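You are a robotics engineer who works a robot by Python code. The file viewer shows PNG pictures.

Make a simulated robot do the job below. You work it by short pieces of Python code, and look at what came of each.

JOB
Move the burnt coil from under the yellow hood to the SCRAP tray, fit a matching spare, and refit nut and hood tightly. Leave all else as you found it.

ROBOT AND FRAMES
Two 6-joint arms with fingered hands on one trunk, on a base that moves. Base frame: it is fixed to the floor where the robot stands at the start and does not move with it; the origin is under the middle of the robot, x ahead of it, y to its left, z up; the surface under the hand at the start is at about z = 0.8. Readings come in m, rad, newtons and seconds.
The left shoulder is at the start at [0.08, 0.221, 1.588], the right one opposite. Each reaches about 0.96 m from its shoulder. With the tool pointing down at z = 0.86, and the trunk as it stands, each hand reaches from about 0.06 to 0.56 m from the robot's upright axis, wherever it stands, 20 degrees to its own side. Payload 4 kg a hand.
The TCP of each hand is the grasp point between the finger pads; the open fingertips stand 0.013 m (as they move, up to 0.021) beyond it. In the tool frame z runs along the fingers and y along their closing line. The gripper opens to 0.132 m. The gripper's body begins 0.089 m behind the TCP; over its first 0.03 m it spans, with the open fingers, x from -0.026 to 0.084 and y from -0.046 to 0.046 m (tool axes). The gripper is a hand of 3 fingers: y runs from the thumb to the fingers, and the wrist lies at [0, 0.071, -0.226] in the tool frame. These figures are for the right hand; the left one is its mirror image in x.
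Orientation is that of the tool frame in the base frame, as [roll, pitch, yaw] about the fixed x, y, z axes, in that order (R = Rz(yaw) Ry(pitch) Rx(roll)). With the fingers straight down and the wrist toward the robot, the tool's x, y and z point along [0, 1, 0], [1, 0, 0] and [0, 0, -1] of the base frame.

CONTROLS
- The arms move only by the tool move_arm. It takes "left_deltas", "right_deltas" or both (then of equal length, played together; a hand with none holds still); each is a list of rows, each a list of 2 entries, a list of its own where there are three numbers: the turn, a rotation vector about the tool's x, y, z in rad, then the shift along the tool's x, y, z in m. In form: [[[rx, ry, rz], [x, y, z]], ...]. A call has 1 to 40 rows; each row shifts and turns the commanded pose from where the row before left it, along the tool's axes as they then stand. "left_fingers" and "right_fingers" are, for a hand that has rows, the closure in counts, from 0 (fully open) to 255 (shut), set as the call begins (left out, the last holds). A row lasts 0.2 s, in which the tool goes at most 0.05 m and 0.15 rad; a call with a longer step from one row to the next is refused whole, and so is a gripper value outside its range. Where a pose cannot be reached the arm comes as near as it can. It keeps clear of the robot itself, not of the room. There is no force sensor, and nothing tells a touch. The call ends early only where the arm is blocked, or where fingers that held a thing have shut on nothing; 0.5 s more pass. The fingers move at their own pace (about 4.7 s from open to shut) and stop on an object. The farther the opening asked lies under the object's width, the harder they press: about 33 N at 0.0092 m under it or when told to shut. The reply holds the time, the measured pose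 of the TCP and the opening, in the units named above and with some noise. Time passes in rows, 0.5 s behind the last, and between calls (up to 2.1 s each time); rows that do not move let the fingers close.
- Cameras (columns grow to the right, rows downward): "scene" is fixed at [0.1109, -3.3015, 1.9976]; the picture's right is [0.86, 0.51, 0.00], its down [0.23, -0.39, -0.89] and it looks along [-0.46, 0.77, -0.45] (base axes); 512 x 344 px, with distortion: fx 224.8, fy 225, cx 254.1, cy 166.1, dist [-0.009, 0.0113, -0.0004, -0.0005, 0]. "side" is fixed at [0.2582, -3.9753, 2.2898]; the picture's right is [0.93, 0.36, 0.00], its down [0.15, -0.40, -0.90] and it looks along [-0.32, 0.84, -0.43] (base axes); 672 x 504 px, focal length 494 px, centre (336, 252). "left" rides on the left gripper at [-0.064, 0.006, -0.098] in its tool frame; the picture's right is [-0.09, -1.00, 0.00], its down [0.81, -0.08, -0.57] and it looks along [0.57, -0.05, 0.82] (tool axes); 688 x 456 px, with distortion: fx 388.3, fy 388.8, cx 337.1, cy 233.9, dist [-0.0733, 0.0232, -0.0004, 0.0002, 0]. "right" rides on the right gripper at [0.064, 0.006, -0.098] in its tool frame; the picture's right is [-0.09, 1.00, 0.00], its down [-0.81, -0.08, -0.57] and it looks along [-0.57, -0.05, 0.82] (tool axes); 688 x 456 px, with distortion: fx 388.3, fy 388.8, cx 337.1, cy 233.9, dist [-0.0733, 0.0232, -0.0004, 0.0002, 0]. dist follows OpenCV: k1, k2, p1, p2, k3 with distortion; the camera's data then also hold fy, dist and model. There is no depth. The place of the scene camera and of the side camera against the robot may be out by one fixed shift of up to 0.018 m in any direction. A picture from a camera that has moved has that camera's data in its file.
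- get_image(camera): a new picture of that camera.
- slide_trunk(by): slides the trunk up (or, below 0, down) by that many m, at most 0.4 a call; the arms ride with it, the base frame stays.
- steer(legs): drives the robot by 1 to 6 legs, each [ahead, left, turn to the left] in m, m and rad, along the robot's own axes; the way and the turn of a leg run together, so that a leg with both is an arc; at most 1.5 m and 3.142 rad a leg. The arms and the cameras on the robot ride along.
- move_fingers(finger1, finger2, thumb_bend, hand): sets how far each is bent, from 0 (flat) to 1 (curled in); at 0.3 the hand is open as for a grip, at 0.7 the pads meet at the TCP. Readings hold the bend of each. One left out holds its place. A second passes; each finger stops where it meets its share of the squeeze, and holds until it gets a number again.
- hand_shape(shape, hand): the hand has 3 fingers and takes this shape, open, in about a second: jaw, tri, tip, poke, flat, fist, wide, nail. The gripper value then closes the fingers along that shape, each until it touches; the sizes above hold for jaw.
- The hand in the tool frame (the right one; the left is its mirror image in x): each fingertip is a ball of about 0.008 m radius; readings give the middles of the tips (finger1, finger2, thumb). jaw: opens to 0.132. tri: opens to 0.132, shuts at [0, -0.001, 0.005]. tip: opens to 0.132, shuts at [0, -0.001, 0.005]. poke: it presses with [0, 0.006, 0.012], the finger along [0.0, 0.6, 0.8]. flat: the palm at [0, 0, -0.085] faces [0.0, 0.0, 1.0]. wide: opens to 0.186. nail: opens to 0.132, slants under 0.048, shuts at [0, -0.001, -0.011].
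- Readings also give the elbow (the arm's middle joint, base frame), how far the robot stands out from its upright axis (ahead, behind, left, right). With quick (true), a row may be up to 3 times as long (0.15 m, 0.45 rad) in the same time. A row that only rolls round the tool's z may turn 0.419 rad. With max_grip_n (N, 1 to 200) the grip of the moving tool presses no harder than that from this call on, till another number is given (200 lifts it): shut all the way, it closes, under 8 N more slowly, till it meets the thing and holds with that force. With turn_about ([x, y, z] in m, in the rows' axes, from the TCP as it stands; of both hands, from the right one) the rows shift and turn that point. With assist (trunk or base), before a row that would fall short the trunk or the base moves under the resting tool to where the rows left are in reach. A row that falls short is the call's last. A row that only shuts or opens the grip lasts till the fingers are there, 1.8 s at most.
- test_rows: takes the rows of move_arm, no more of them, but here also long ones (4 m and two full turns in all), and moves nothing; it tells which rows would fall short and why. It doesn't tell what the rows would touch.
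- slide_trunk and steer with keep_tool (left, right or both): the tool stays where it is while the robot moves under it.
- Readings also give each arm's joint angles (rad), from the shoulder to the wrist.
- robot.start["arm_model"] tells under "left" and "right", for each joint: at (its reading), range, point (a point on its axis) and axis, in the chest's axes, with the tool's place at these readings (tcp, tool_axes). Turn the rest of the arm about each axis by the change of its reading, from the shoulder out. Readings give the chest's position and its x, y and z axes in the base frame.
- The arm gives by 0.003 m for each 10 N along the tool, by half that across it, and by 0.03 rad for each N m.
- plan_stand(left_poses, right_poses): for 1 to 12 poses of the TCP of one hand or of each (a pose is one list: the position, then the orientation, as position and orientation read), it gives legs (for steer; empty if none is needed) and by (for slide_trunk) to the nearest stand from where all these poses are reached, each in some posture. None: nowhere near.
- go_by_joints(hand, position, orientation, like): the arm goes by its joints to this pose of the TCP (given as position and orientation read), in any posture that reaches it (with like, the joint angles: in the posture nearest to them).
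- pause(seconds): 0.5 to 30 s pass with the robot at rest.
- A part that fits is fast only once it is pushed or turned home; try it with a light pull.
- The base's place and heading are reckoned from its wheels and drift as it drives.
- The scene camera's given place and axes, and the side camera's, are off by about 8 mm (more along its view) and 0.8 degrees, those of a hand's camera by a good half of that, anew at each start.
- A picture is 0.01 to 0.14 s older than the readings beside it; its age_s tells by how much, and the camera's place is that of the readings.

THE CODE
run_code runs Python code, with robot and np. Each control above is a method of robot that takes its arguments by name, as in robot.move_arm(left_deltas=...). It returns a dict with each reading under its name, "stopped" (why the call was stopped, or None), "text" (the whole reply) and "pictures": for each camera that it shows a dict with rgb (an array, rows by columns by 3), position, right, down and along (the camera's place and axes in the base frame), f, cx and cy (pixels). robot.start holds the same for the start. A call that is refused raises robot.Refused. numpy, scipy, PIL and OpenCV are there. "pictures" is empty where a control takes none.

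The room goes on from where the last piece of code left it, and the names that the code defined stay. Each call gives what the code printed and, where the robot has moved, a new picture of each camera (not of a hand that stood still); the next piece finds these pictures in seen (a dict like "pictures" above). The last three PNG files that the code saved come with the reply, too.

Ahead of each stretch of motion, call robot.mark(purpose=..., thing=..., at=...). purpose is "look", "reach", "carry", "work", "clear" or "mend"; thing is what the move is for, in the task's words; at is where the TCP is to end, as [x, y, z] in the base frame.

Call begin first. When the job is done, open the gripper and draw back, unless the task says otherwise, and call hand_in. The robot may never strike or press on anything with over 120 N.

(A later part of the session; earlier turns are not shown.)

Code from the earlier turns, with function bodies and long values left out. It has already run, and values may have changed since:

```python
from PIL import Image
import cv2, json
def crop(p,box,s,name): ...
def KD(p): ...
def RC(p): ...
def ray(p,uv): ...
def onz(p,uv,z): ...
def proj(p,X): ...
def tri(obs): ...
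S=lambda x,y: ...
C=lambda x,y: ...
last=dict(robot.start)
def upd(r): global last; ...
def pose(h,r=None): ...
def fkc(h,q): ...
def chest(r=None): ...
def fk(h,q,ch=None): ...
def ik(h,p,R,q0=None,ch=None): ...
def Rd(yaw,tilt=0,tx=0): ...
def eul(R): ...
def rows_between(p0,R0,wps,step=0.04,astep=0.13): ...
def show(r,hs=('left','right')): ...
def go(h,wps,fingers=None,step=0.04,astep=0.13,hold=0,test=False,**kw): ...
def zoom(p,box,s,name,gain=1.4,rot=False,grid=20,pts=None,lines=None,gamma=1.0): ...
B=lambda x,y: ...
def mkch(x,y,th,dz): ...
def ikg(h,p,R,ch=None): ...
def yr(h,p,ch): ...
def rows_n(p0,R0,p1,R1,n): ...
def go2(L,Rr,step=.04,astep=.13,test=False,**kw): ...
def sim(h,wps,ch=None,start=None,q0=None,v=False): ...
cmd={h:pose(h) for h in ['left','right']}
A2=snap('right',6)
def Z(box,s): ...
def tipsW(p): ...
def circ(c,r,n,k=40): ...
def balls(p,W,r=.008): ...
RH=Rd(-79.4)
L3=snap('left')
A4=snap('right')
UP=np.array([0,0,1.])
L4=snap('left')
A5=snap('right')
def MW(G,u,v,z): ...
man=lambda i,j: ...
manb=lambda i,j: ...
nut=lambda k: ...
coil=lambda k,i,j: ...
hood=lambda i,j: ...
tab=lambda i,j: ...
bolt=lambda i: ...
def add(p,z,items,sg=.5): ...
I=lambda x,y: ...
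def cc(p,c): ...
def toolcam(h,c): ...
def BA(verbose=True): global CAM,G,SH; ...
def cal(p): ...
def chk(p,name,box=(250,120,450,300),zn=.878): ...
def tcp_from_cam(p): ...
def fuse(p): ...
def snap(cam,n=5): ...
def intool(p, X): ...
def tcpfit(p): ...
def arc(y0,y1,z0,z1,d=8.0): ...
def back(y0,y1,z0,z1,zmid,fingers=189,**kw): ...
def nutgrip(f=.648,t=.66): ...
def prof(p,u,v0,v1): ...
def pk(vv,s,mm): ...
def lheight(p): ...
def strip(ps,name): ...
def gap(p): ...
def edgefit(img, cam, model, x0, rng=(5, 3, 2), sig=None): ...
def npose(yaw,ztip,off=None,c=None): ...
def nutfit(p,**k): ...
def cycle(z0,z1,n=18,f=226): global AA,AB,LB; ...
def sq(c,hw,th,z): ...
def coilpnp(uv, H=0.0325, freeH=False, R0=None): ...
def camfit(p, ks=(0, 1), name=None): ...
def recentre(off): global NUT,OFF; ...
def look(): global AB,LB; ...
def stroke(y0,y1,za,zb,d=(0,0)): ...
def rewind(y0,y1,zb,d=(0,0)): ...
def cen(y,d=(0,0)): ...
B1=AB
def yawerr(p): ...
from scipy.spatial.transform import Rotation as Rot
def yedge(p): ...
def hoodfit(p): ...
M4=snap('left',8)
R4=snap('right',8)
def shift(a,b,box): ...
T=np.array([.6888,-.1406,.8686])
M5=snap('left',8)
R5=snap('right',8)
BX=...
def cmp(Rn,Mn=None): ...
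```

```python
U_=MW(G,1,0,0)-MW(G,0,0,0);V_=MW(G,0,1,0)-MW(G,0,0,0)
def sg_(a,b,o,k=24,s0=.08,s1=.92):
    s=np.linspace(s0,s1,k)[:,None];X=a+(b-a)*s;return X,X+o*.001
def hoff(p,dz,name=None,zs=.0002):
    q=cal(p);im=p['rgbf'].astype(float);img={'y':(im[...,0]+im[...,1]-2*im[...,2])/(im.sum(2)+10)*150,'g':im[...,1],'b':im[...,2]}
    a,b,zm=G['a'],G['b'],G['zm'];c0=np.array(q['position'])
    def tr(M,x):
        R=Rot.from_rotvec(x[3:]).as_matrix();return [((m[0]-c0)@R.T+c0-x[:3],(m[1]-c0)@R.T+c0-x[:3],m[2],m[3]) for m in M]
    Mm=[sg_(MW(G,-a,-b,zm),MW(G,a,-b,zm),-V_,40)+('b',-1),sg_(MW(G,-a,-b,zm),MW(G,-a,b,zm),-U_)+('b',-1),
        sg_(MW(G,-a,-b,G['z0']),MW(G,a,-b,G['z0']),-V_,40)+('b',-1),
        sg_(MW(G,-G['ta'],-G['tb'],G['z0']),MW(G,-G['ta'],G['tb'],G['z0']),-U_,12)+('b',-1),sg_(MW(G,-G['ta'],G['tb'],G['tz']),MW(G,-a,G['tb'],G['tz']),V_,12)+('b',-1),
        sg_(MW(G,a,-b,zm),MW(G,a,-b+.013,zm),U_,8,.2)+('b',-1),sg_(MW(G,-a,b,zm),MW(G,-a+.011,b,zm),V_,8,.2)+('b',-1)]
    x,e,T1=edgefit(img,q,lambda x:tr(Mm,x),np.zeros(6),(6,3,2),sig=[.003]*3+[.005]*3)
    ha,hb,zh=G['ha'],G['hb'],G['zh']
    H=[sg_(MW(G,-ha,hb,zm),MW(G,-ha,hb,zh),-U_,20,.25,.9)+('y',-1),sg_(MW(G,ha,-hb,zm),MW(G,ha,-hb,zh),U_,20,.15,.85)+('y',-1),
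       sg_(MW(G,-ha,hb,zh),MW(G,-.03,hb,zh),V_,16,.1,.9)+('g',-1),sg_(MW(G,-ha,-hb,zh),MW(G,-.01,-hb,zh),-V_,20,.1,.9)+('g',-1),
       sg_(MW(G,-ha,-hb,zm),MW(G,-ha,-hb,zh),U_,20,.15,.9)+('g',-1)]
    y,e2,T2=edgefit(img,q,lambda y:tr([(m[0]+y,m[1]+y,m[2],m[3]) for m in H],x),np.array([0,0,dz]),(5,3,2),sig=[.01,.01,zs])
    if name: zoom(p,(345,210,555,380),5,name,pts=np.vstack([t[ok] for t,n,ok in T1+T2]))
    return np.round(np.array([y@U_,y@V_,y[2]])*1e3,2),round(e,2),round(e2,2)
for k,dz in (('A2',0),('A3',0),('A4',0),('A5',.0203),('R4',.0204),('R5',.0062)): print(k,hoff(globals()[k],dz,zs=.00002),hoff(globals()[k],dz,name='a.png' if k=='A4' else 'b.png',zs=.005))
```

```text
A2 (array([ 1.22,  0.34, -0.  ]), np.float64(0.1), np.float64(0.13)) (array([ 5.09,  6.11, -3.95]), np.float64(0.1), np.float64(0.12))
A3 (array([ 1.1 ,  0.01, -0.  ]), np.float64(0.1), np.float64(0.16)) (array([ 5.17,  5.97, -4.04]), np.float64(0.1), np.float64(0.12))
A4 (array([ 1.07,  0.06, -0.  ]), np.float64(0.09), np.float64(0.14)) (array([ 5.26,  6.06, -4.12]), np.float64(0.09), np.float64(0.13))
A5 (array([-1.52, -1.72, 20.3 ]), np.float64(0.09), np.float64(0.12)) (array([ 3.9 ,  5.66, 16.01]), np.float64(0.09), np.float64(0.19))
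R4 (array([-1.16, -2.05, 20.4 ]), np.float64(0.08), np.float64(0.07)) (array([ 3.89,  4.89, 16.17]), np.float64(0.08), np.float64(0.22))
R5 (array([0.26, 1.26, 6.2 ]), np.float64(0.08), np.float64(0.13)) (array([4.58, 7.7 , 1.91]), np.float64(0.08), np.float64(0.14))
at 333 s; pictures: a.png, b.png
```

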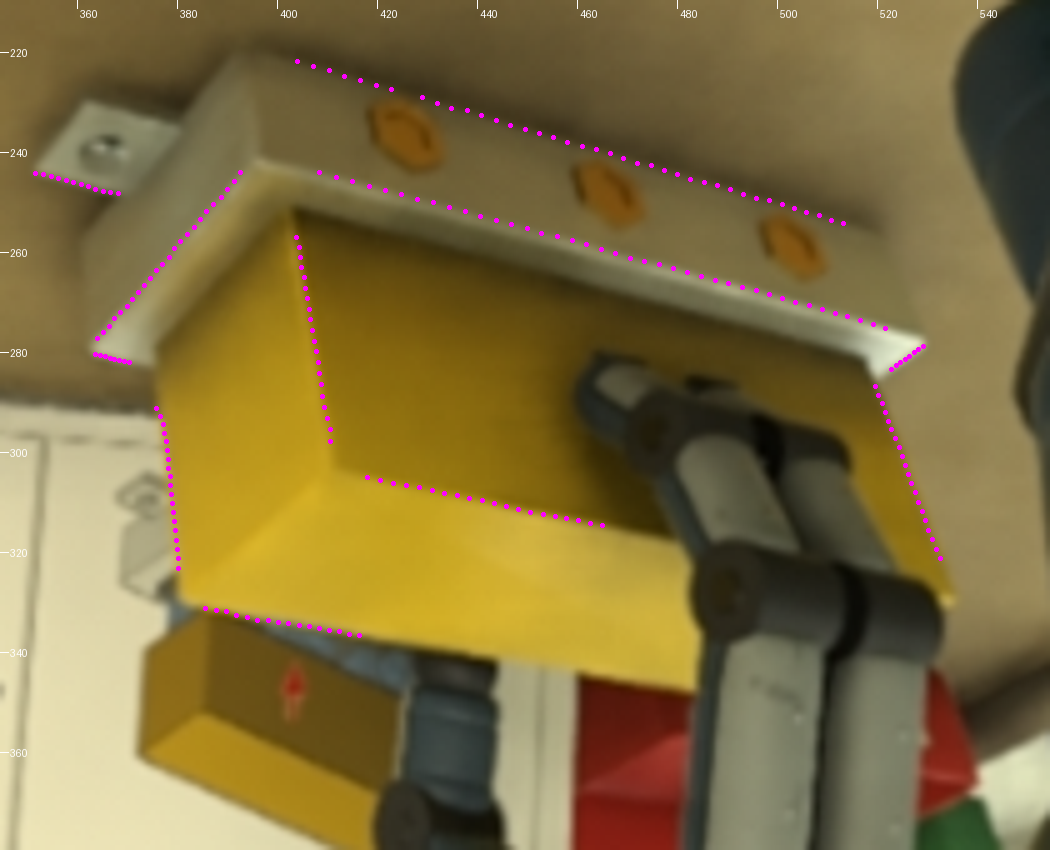

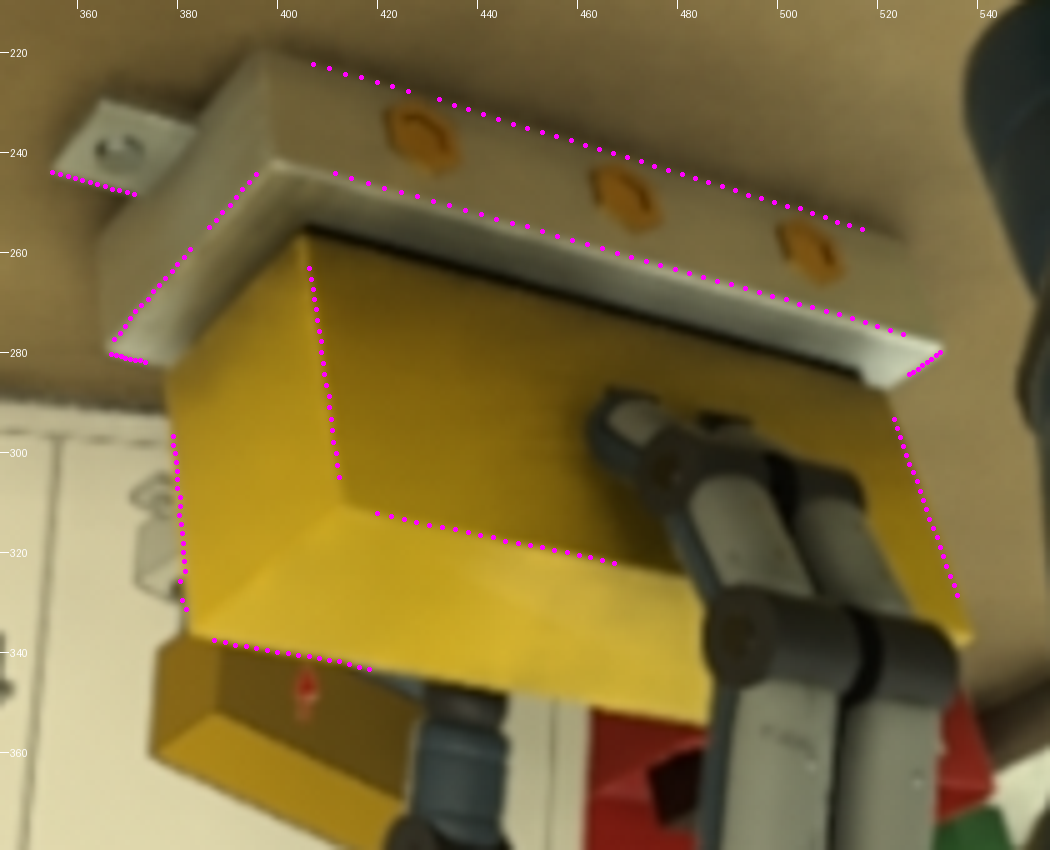

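```python
robot.mark(purpose='work',thing='press the yellow hood home',at=[.688,-.142,.868])
T=T+U_*.0007-V_*.0001
go('left',[(np.array([T[0],T[1],.8722]),RH)])
def chk(name='a.png'):
    global Mx,Rx
    Mx=snap('left',8);Rx=snap('right',8);hf=hoodfit(Mx);dz=Mx['tcp'][0][2]-.8674+(-hf[0][2]-22.3)*1e-3
    print('tcp',Mx['tcp'][0],'off',Mx['tcp'][0]-cmd['left'][0],np.degrees(eul(Mx['tcp'][1])),hf)
    print('hood',hoff(Rx,dz,zs=.00002)[0]-[1.1,.05,0],hoff(Rx,dz,zs=.005)[0]-[5.2,6.05,-4.05])
    zoom(Rx,(350,210,550,350),5,name,gain=1.4)
chk()
```

```text
t 333.5 stopped None
left [0.6891, -0.1423, 0.8735] [179.7  -0.1 -79.4] w 0.0487 bend [0.55, 0.55, 0.55] q [-0.689, 0.531, 0.0, 0.773, -0.658, -0.925, -1.963]
tcp [ 0.6891 -0.1426  0.8741] off [ 0.0005 -0.0026  0.0019] [179.677   -0.1153 -79.4158] (array([ -0.19,   0.5 , -21.49]), array([-0.11, -0.47]), np.float64(0.081))
hood [-0.76  1.    5.89] [-0.55  1.32  5.89]
at 334 s; pictures: scene, side, a.png
```

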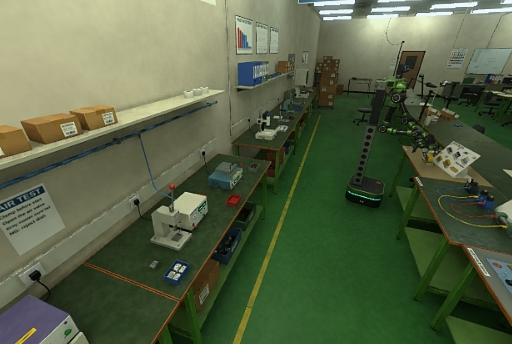

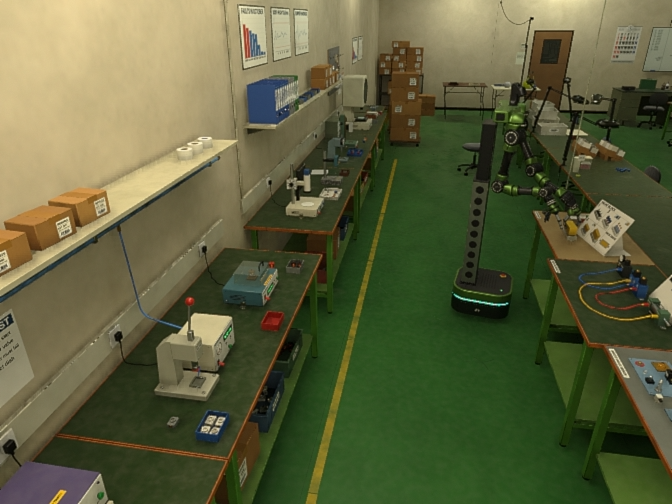

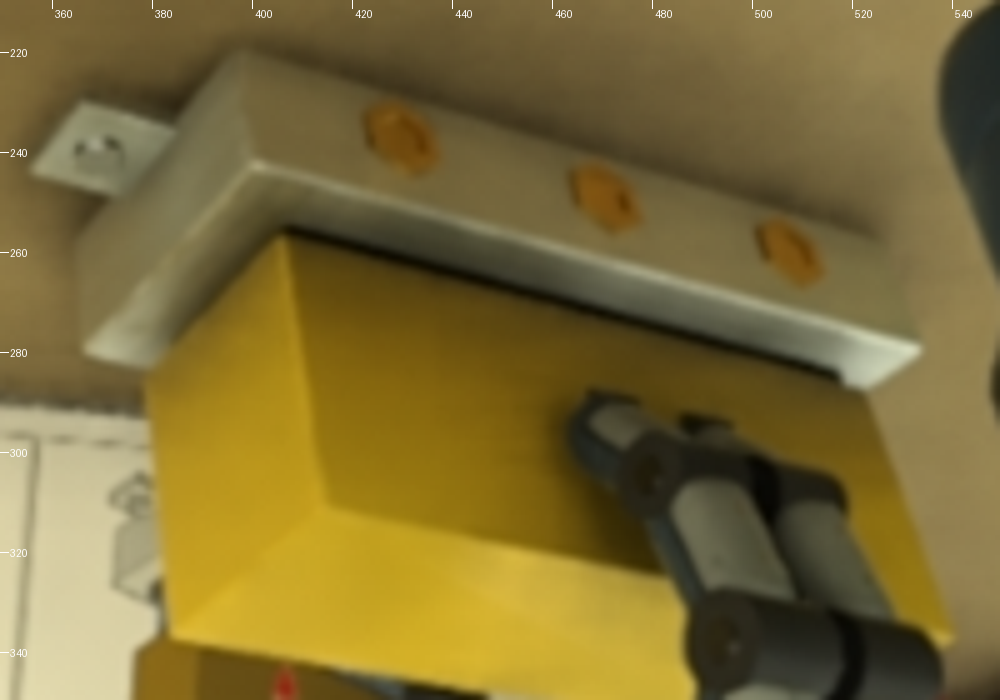

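```python
T=T+U_*.0006
go('left',[(np.array([T[0],T[1],.8765]),RH)])
chk()
```

```text
t 334.2 stopped None
left [0.6872, -0.1421, 0.8754] [180.    0.  -79.4] w 0.0487 bend [0.55, 0.55, 0.55] q [-0.691, 0.518, 0.0, 0.798, -0.658, -0.935, -1.967]
tcp [ 0.6875 -0.1412  0.8748] off [-0.0009 -0.0019 -0.0017] [179.9371  -0.0207 -79.4105] (array([ -0.26,   0.6 , -21.26]), array([-0.14, -0.33]), np.float64(0.15))
hood [ 0.07 -0.55  6.32] [ 0.45 -0.3   6.37]
at 334 s; pictures: scene, side, a.png
```

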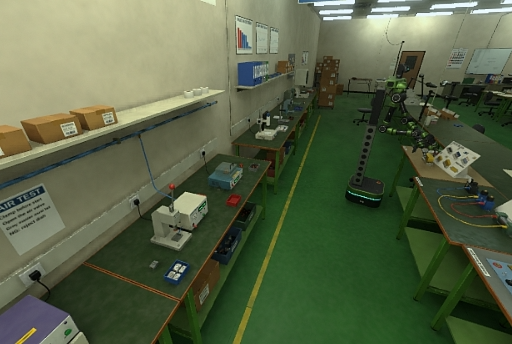

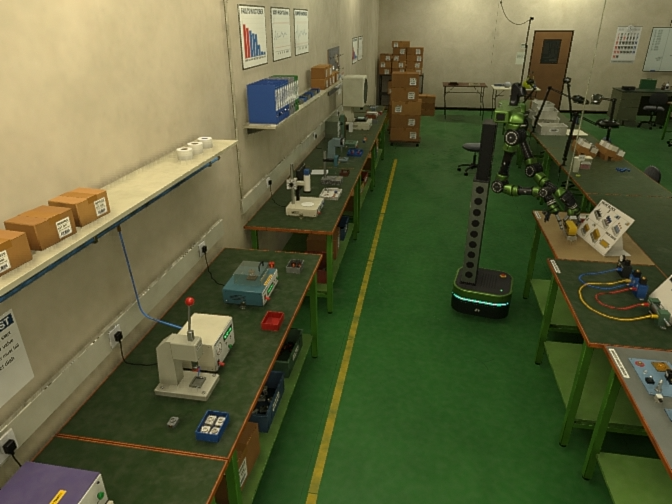

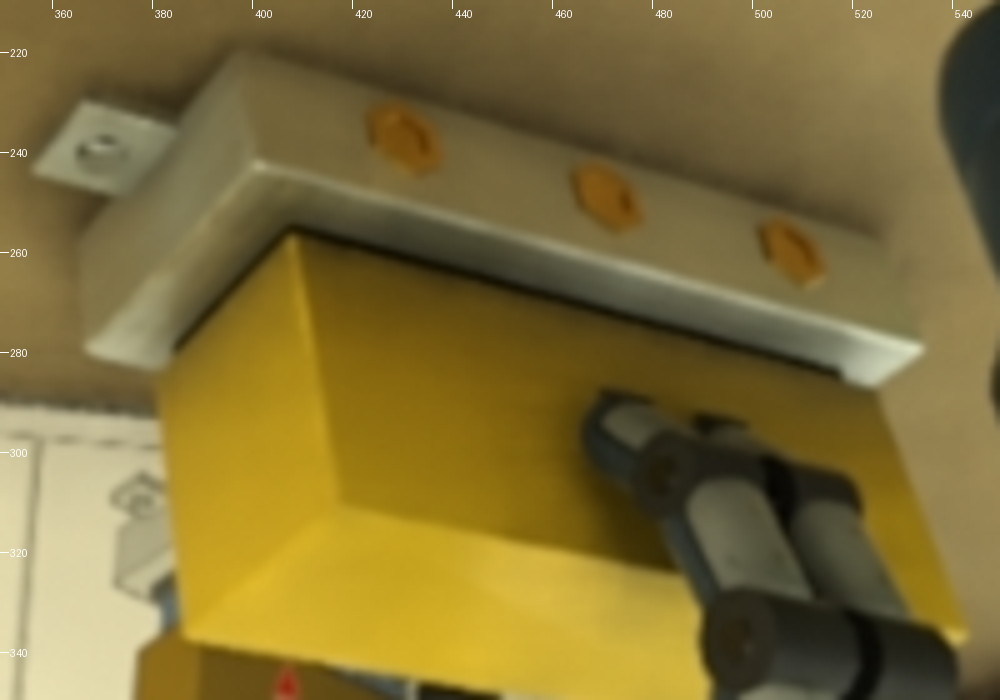

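```python
go('left',[(np.array([T[0],T[1],.8686]),RH)],step=.0016)
chk()
```

```text
t 335.6 stopped None
left [0.6883, -0.1416, 0.8738] [179.6  -0.1 -79.4] w 0.0487 bend [0.55, 0.55, 0.55] q [-0.688, 0.538, 0.0, 0.757, -0.66, -0.918, -1.96]
tcp [ 0.6883 -0.1413  0.8734] off [-0.0002 -0.002   0.0048] [179.6177  -0.0864 -79.4173] (array([ -0.11,   0.1 , -21.78]), array([-0.1 , -0.45]), np.float64(0.095))
hood [0.99 2.41 5.45] [0.44 1.66 5.81]
at 336 s; pictures: scene, side, a.png
```

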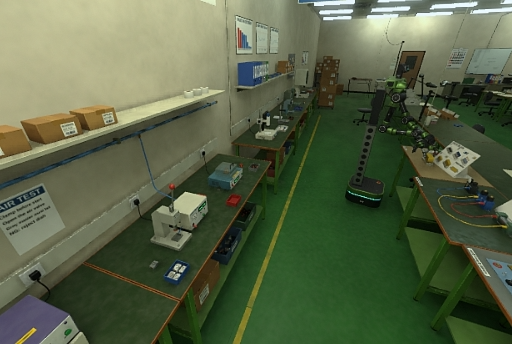

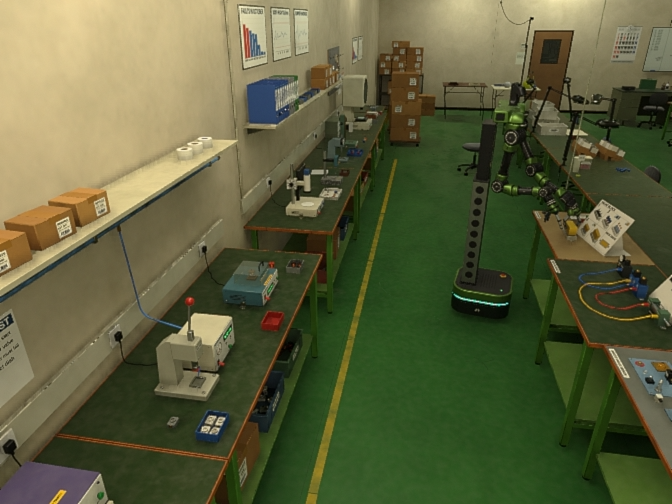

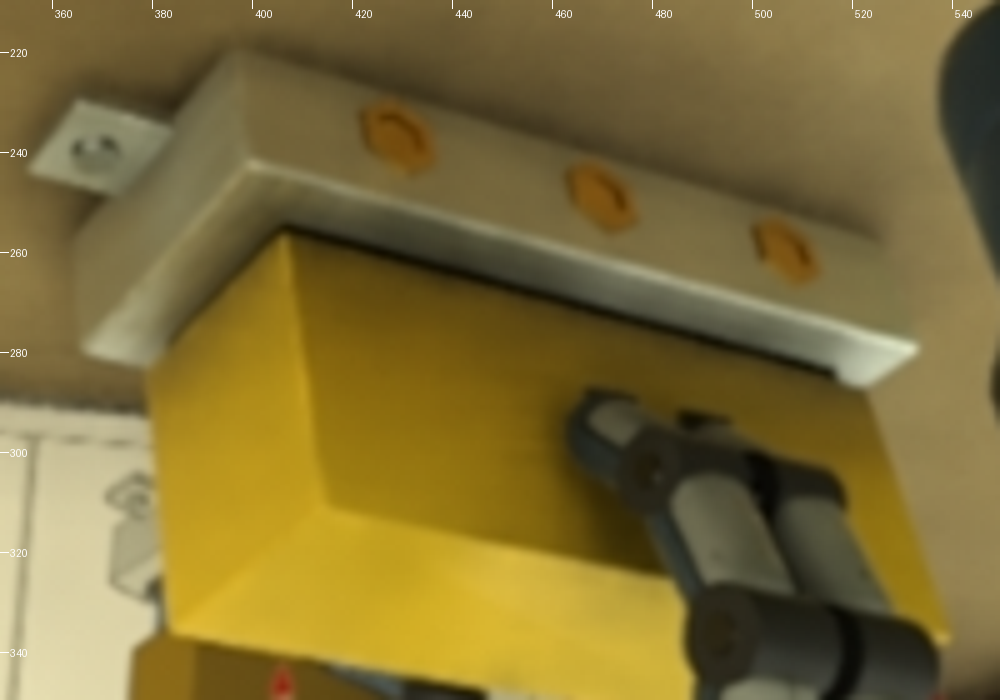

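```python
def hoff6(p,dz,name=None,zs=.00002):
    q=cal(p);im=p['rgbf'].astype(float);img={'y':(im[...,0]+im[...,1]-2*im[...,2])/(im.sum(2)+10)*150,'g':im[...,1],'b':im[...,2],'Y':im[...,0]-im[...,2]}
    a,b,zm=G['a'],G['b'],G['zm'];c0=np.array(q['position'])
    def tr(M,x):
        R=Rot.from_rotvec(x[3:]).as_matrix();return [((m[0]-c0)@R.T+c0-x[:3],(m[1]-c0)@R.T+c0-x[:3],m[2],m[3]) for m in M]
    Mm=[sg_(MW(G,-a,-b,zm),MW(G,a,-b,zm),-V_,40)+('b',-1),sg_(MW(G,-a,-b,zm),MW(G,-a,b,zm),-U_)+('b',-1),
        sg_(MW(G,-a,-b,G['z0']),MW(G,a,-b,G['z0']),-V_,40)+('b',-1),
        sg_(MW(G,-G['ta'],G['tb'],G['tz']),MW(G,-a,G['tb'],G['tz']),V_,12)+('b',-1),
        sg_(MW(G,a,-b,zm),MW(G,a,-b+.013,zm),U_,8,.2)+('b',-1),sg_(MW(G,-a,b,zm),MW(G,-a+.011,b,zm),V_,8,.2)+('b',-1)]
    x,e,T1=edgefit(img,q,lambda x:tr(Mm,x),np.zeros(6),(6,3,2),sig=[.003]*3+[.005]*3)
    ha,hb,zh=G['ha'],G['hb'],G['zh'];o=MW(G,0,0,zm)
    H=[sg_(MW(G,-ha,hb,zm),MW(G,-ha,hb,zh),-U_,20,.35,.9)+('Y',-1),sg_(MW(G,ha,-hb,zm),MW(G,ha,-hb,zh),U_,20,.15,.85)+('b',1),
       sg_(MW(G,-ha,hb,zh),MW(G,-.03,hb,zh),V_,16,.1,.9)+('g',-1),sg_(MW(G,-ha,-hb,zh),MW(G,-.01,-hb,zh),-V_,20,.1,.9)+('g',-1),
       sg_(MW(G,-ha,-hb,zm),MW(G,-ha,-hb,zh),U_,20,.1,.9)+('g',-1),
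       sg_(MW(G,-ha,-hb,zm),MW(G,ha,-hb,zm),-V_,40)+('Y',-1),sg_(MW(G,-ha,-hb,zm),MW(G,-ha,hb,zm),-U_,20,.15,.85)+('Y',-1)]
    def mod(y):
        R=Rot.from_rotvec(y[3]*U_+y[4]*V_+y[5]*UP).as_matrix();t=y[0]*U_+y[1]*V_+y[2]*UP
        return tr([((m[0]-o)@R.T+o+t,(m[1]-o)@R.T+o+t,m[2],m[3]) for m in H],x)
    y,e2,T2=edgefit(img,q,mod,np.array([0,0,dz,0,0,0]),(5,3,2),sig=[.01,.01,zs,.03,.03,.03])
    if name: zoom(p,(345,210,555,350),5,name,pts=np.vstack([t[ok] for t,n,ok in T1+T2]))
    return np.round(y[:3]*1e3,2),np.round(np.degrees(y[3:]),2),round(e2,2)
R6=Rx;M6=Mx
for k,dz in (('A2',0),('A3',0),('A4',0),('A5',.0203),('R4',.0204),('R5',.0059),('R6',.0058)): print(k,hoff6(globals()[k],dz,name='a.png' if k=='A4' else 'b.png'))
# plate outline in a close picture
q=cal(B1);zp=G['zm']+.006
zoom(B1,(0,40,460,260),2.5,'c.png',gain=2.2,gamma=.7,lines=[proj(q,[MW(G,i*.071,j*.0235,zp) for i,j in((1,1),(1,-1),(-1,-1),(-1,1),(1,1))]),proj(q,[MW(G,i*G['a'],j*G['b'],G['zm']) for i,j in((1,1),(1,-1),(-1,-1),(-1,1),(1,1))])])
```

```text
A2 (array([ 5.74,  5.75, -0.  ]), array([-1.27,  2.77, -0.24]), np.float64(0.23))
A3 (array([ 5.78,  5.76, -0.  ]), array([-1.47,  2.72, -0.2 ]), np.float64(0.24))
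A4 (array([ 4.93,  5.09, -0.  ]), array([-1.28,  2.18, -0.31]), np.float64(0.16))
A5 (array([ 0.13,  2.09, 20.3 ]), array([-1.39,  0.38, -0.74]), np.float64(0.27))
R4 (array([ 0.85,  2.09, 20.4 ]), array([-1.62,  0.57, -0.64]), np.float64(0.3))
R5 (array([1.3 , 4.39, 5.9 ]), array([-0.94,  0.13, -0.7 ]), np.float64(0.25))
R6 (array([2.15, 3.79, 5.8 ]), array([-0.34,  0.25, -0.82]), np.float64(0.25))
at 336 s; pictures: a.png, b.png, c.png
```

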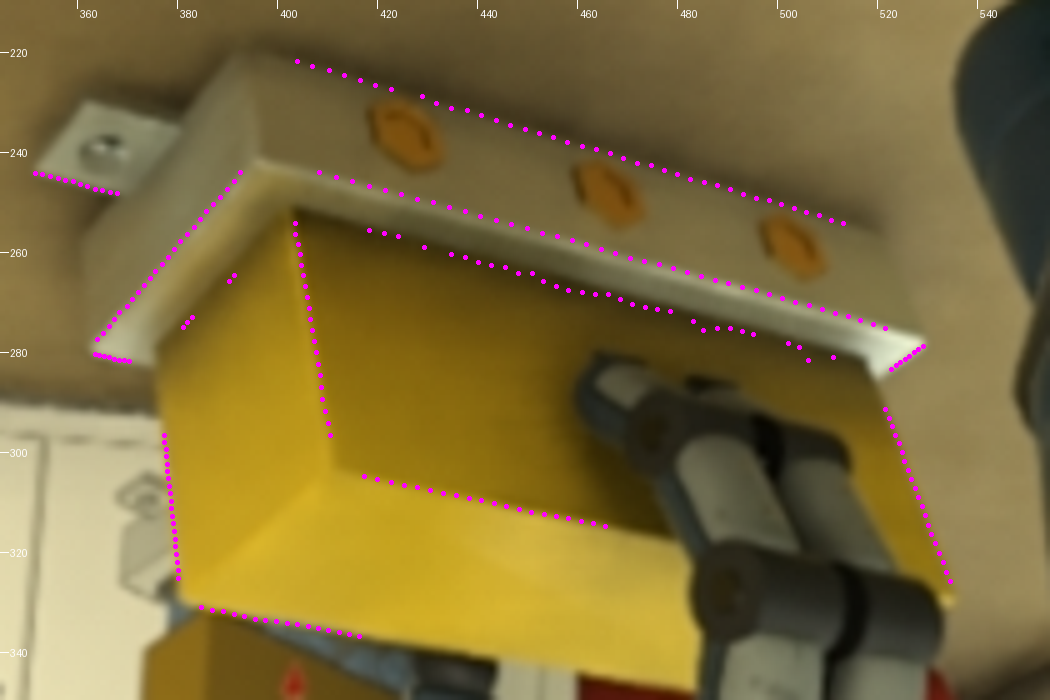

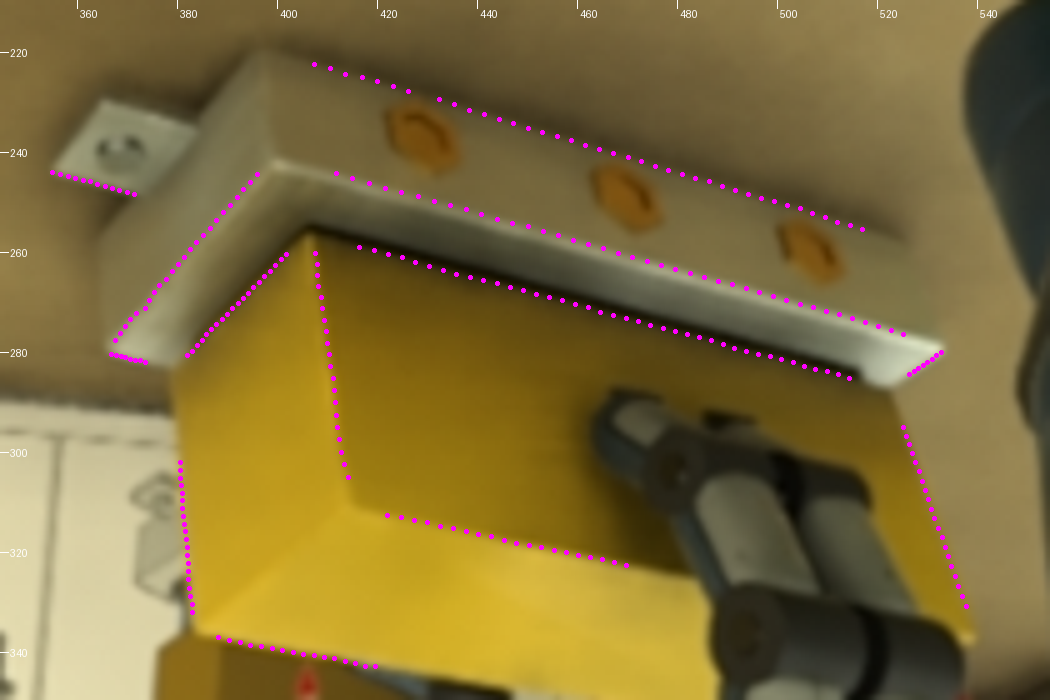

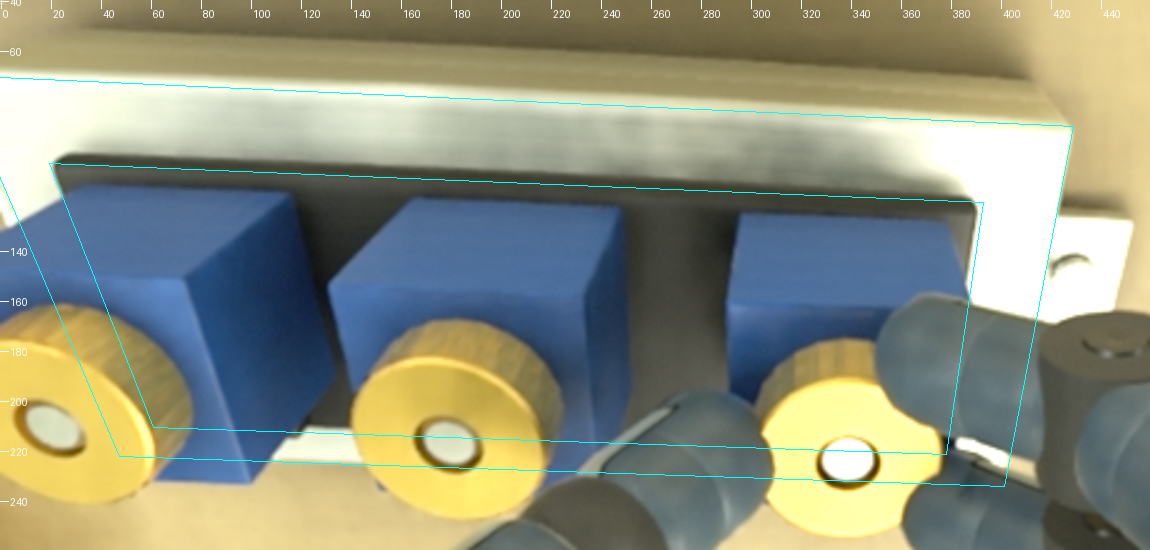

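```python
go('left',[(np.array([T[0],T[1],.8636])-V_*.0015,RH)],step=.0018)
chk();print(hoff6(Rx,.0058),last['chest position'],last['chest axes'])
```

```text
t 336.4 stopped None
left [0.6891, -0.1411, 0.8715] [179.5  -0.1 -79.5] w 0.0489 bend [0.56, 0.56, 0.55] q [-0.686, 0.548, 0.0, 0.733, -0.66, -0.908, -1.955]
tcp [ 0.689  -0.1413  0.8715] off [ 0.002  -0.0017  0.0079] [179.4303  -0.1788 -79.4926] (array([ -0.69,  -1.29, -21.83]), array([-0.32,  0.32]), np.float64(0.489))
hood [3.11 7.02 3.63] [0.14 2.42 6.69]
(array([0.86, 3.47, 5.8 ]), array([ 0.39, -0.4 , -0.94]), np.float64(0.18)) [0.1196, -0.0308, 1.532] [[1.0, 0.0013, 0.0], [-0.0013, 1.0, 0.0001], [0.0, -0.0001, 1.0]]
at 336 s; pictures: scene, side, a.png
```

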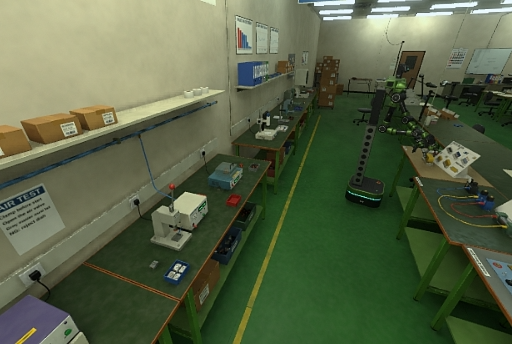

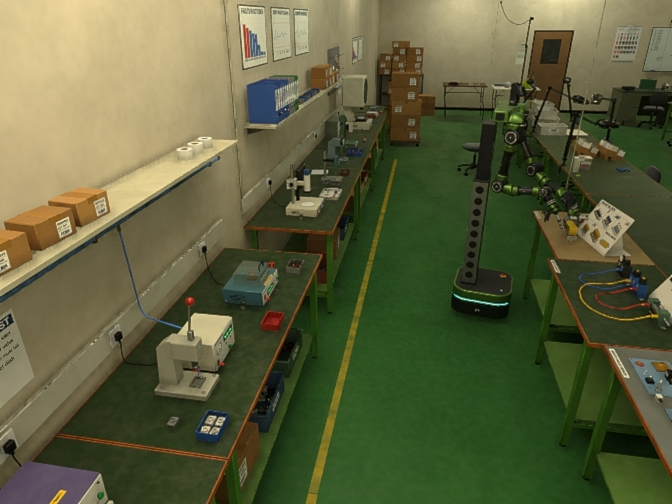

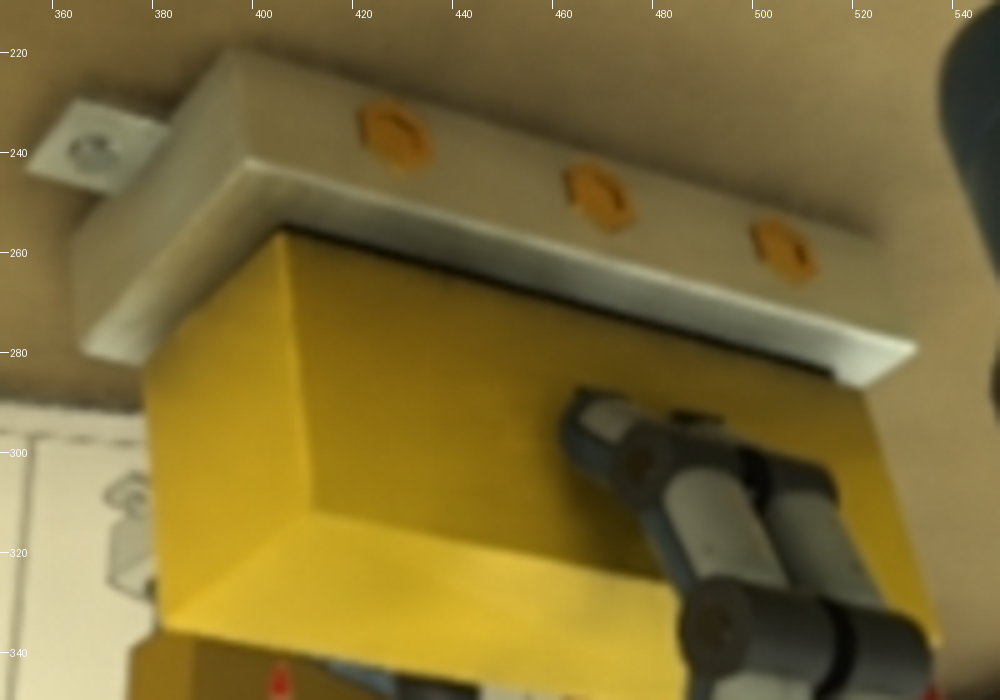

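```python
R7=Rx;M7=Mx
go('left',[(np.array([T[0],T[1],.8685])-V_*.0055,RH)],step=.0022)
chk();print(hoff6(Rx,.0058),last['chest position'],last['chest axes'])
```

```text
t 337.4 stopped None
left [0.6862, -0.1436, 0.8686] [-179.9   -0.1  -79.4] w 0.0501 bend [0.56, 0.56, 0.54] q [-0.696, 0.52, 0.0, 0.778, -0.672, -0.922, -1.946]
tcp [ 0.6859 -0.1429  0.8683] off [ 0.0028 -0.0025 -0.0002] [-179.9829   -0.0879  -79.4258] (array([ -0.18,  -0.49, -21.97]), array([-0.14, -0.36]), np.float64(0.1))
hood [-1.06  1.34  0.6 ] [-3.9  -3.    3.49]
(array([-1.37, -0.07,  5.8 ]), array([-3.72, -0.67, -1.23]), np.float64(0.25)) [0.1246, -0.0312, 1.5324] [[1.0, 0.001, -0.003], [-0.001, 1.0, 0.0012], [0.003, -0.0012, 1.0]]
at 337 s; pictures: scene, left, side, a.png
```

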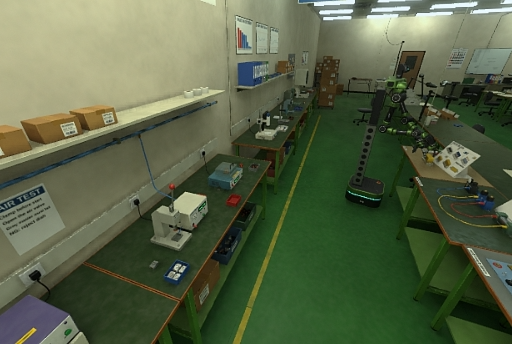

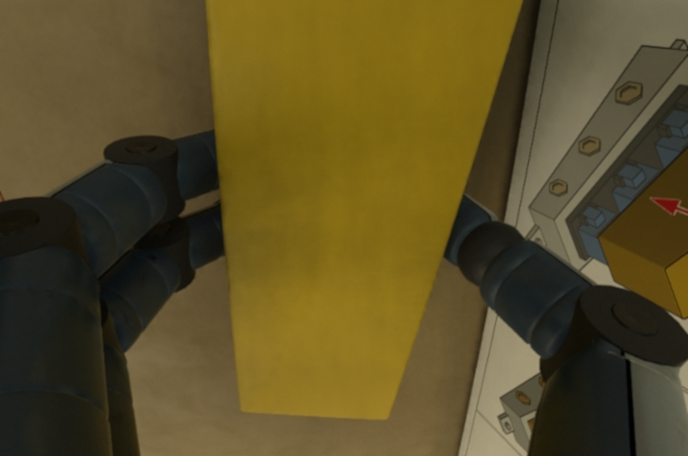

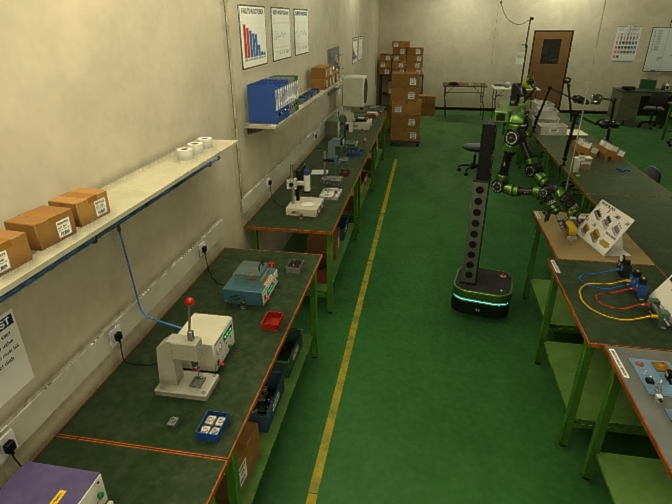

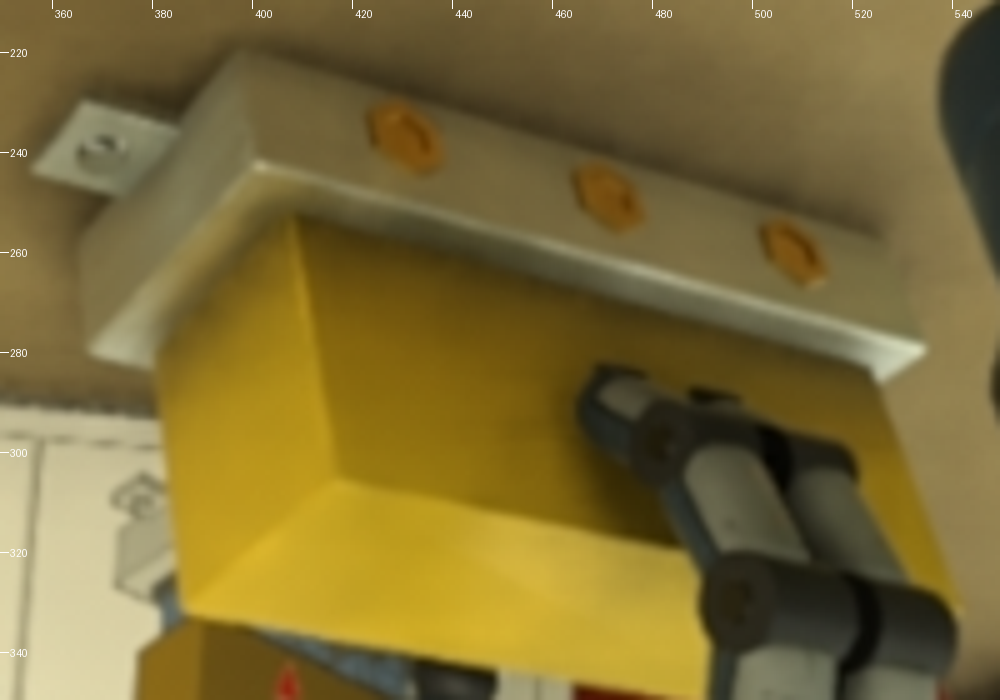

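```python
R8=Rx;M8=Mx
go('left',[(np.array([T[0],T[1],.8580])-V_*.0062+U_*.001,RH)],step=.0027)
chk();cmp(Rx,Mx);R9=Rx;M9=Mx
```

```text
t 338.5 stopped None
left [0.687, -0.143, 0.8676] [-179.7   -0.4  -79.4] w 0.0503 bend [0.56, 0.56, 0.54] q [-0.695, 0.536, 0.0, 0.738, -0.684, -0.899, -1.927]
tcp [ 0.6869 -0.1431  0.8667] off [ 0.0048 -0.0036  0.0087] [-179.7756   -0.3894  -79.423 ] (array([  0.25,  -0.86, -22.71]), array([-0.17, -0.68]), np.float64(0.087))
hood [ 0.23  0.71 -0.27] [-0.44 -0.33  0.35]
bolt (array([ 3.38, -0.28]), 0.982)
port (array([3.48, 0.27]), 0.986)
hoodtop (array([2.55, 0.05]), 0.992)
hoodnear (array([2.82, 0.06]), 0.991)
hoodend (array([ 3.06, -0.17]), 0.996)
hoodfar (array([3.42, 0.86]), 0.993)
card (array([ 3.62, -3.19]), 0.993)
cardlow (array([ 1.59, -4.4 ]), 0.986)
at 338 s; pictures: scene, side, a.png, b.png
```

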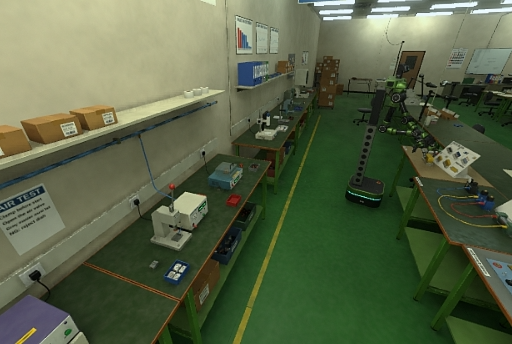

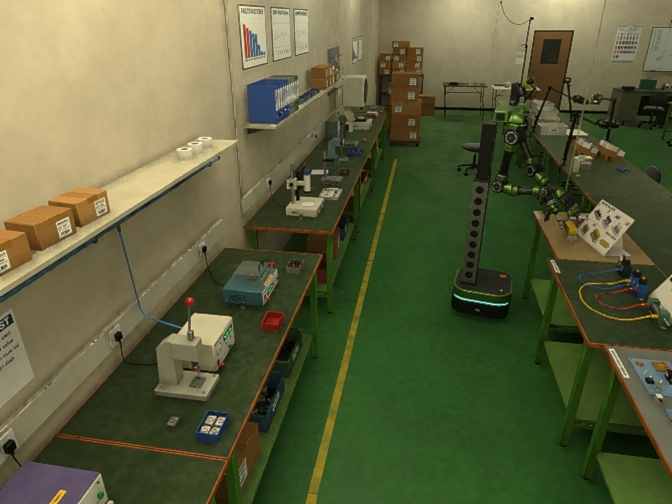

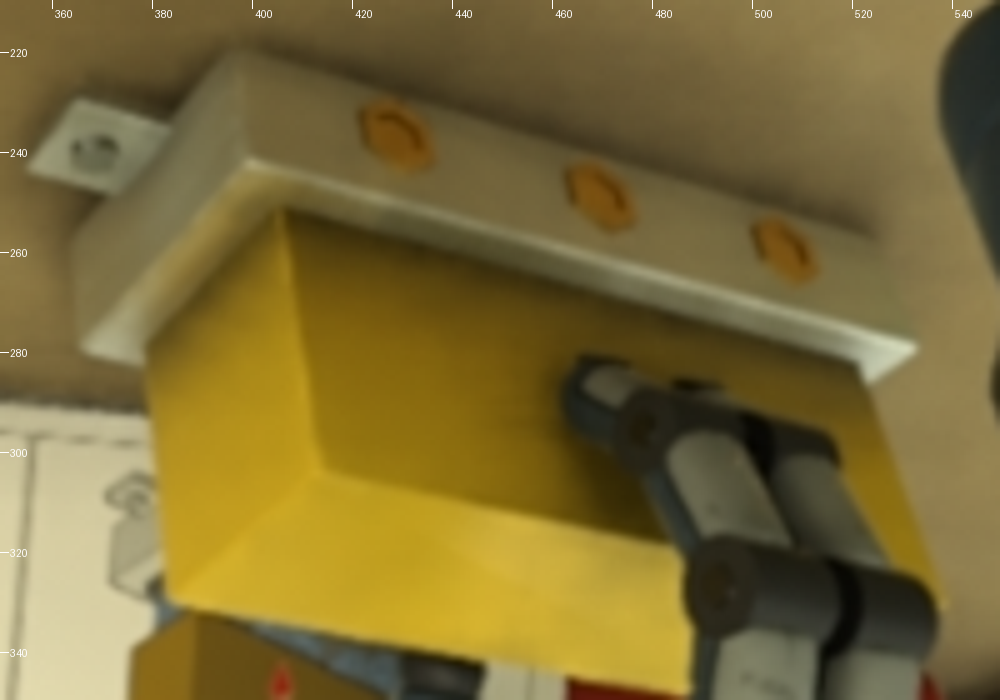

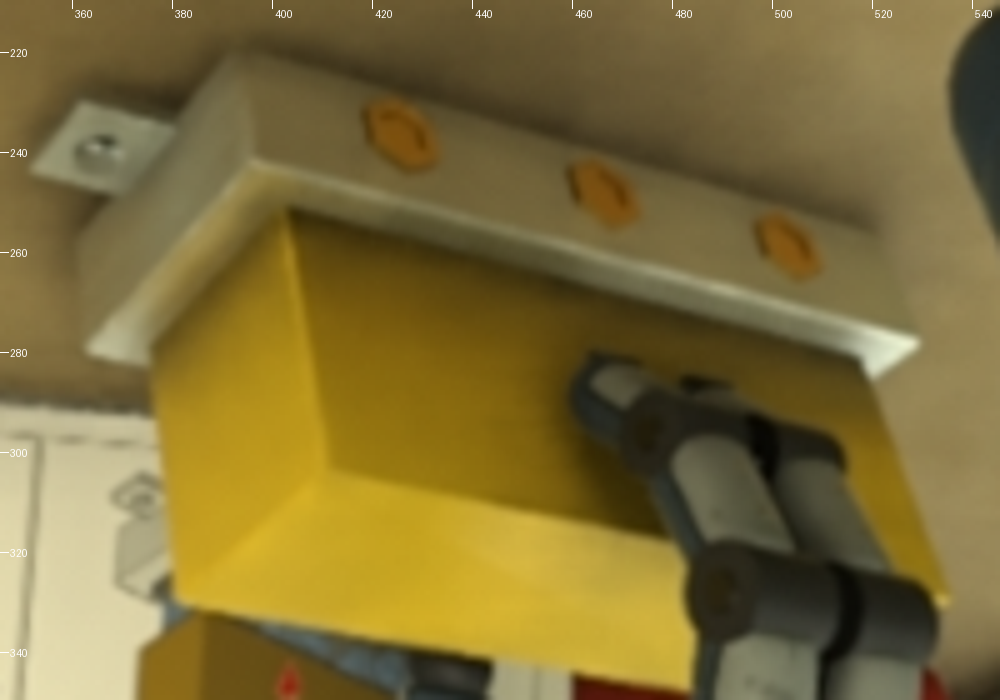

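```python
robot.mark(purpose='work',thing='light pull on the yellow hood',at=[.688,-.142,.871])
go('left',[(np.array([T[0],T[1],.8718])-V_*.0012,RH)],step=.004)
chk();cmp(Rx,Mx);R10=Rx;M10=Mx;print(last['chest position'],last['chest axes'])
```

```text
t 339.5 stopped None
left [0.6871, -0.1413, 0.8684] [179.8  -0.1 -79.4] w 0.0503 bend [0.56, 0.56, 0.54] q [-0.693, 0.527, 0.0, 0.763, -0.668, -0.916, -1.948]
tcp [ 0.6872 -0.142   0.8681] off [-0.0001 -0.0024 -0.0037] [179.7533  -0.0354 -79.4318] (array([ -0.09,  -0.61, -21.83]), array([-0.14, -0.35]), np.float64(0.075))
hood [-0.22 -0.28  0.27] [-0.05 -0.11  0.08]
bolt (array([4.78, 0.38]), 0.982)
port (array([5.16, 0.71]), 0.985)
hoodtop (array([3.96, 0.69]), 0.992)
hoodnear (array([4.67, 0.6 ]), 0.994)
hoodend (array([4.55, 0.5 ]), 0.995)
hoodfar (array([5.08, 1.36]), 0.998)
card (array([ 3.21, -2.44]), 0.997)
cardlow (array([ 1.95, -2.75]), 0.99)
[0.1255, -0.0331, 1.5316] [[1.0, 0.0007, -0.0028], [-0.0007, 1.0, 0.0016], [0.0028, -0.0016, 1.0]]
at 340 s; pictures: scene, side, a.png, b.png
```

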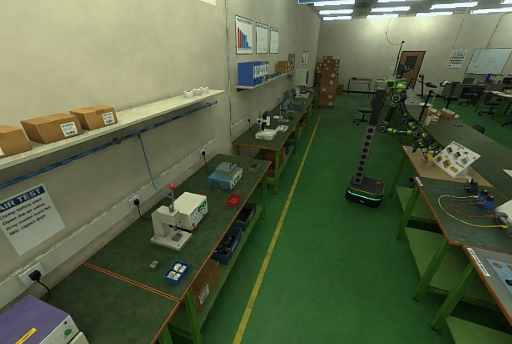

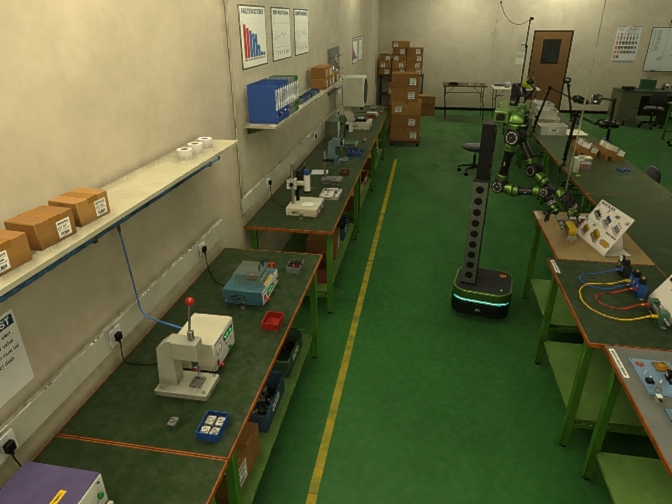

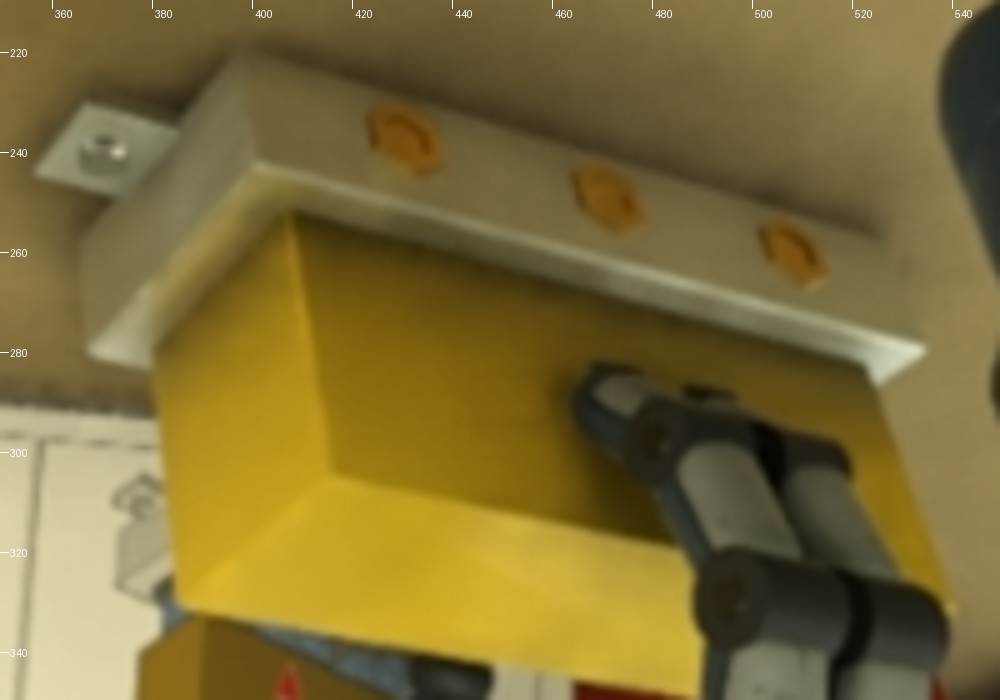

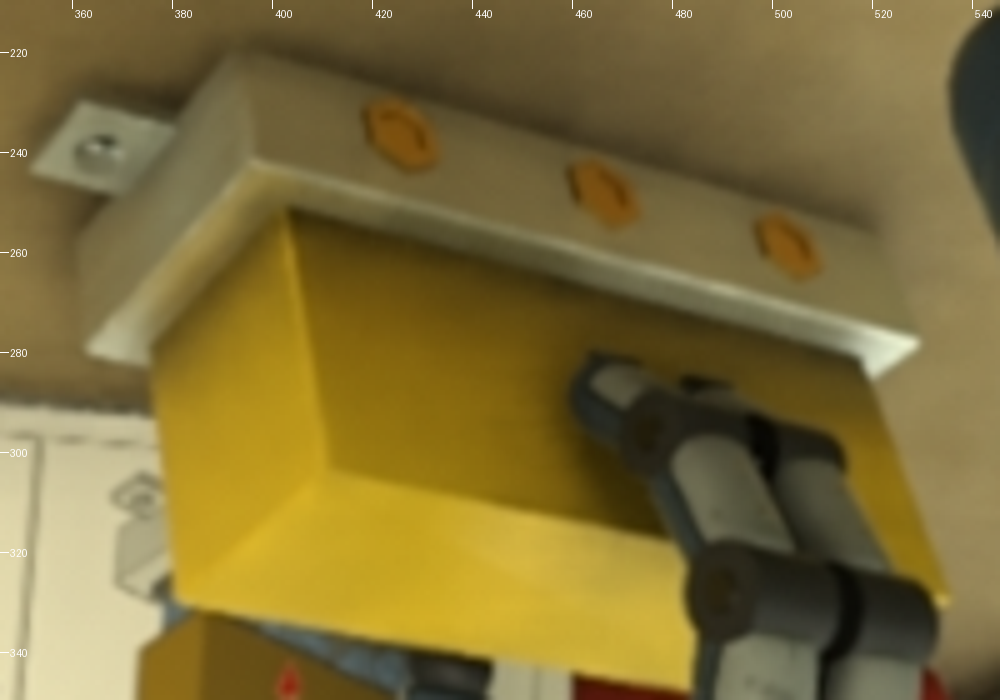

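```python
robot.mark(purpose='clear',thing='yellow hood',at=[.56,.06,.98])
go('left',[(np.array([T[0],T[1],.8680])-V_*.0012,RH)],fingers=100,hold=3)
go('left',[(np.array([T[0],T[1],.925]),RH,.03),(np.array([.66,-.095,.965]),RH),(np.array([.56,.06,.98]),Rd(-60,8))])
F1=snap('left',8);F2=snap('right',8)
print('hood',hoff(F2,0,zs=.00002)[0]-[1.1,.05,0],hoff(F2,0,zs=.005)[0]-[5.2,6.05,-4.05])
zoom(F2,(340,200,580,420),4,'a.png',gain=1.4,rot=True);zoom(A2,(336,200,576,420),4,'b.png',gain=1.4,rot=True)
s=robot.get_image(camera='side')['pictures']['side']['rgb'];s0=robot.start['pictures']['side']['rgb']
Image.fromarray(np.hstack([s0[150:330,500:672],s[150:330,500:672]])).resize((172*8,180*4),Image.BICUBIC).save('c.png')
```

```text
t 340.8 stopped None
left [0.6867, -0.1408, 0.8667] [-180.     0.1  -79.4] w 0.079 bend [0.46, 0.46, 0.46] q [-0.693, 0.531, 0.0, 0.75, -0.675, -0.909, -1.939]
t 343.3 stopped None
left [0.5618, 0.0608, 0.9818] [-179.9   -8.   -60. ] w 0.0791 bend [0.46, 0.46, 0.46] q [-0.456, -0.173, 0.0, 1.997, -0.513, -1.321, -2.112]
hood [-2.27  1.03 -0.  ] [-4.46 -2.37  2.22]
at 343 s; pictures: scene, left, side, a.png, b.png, c.png
```

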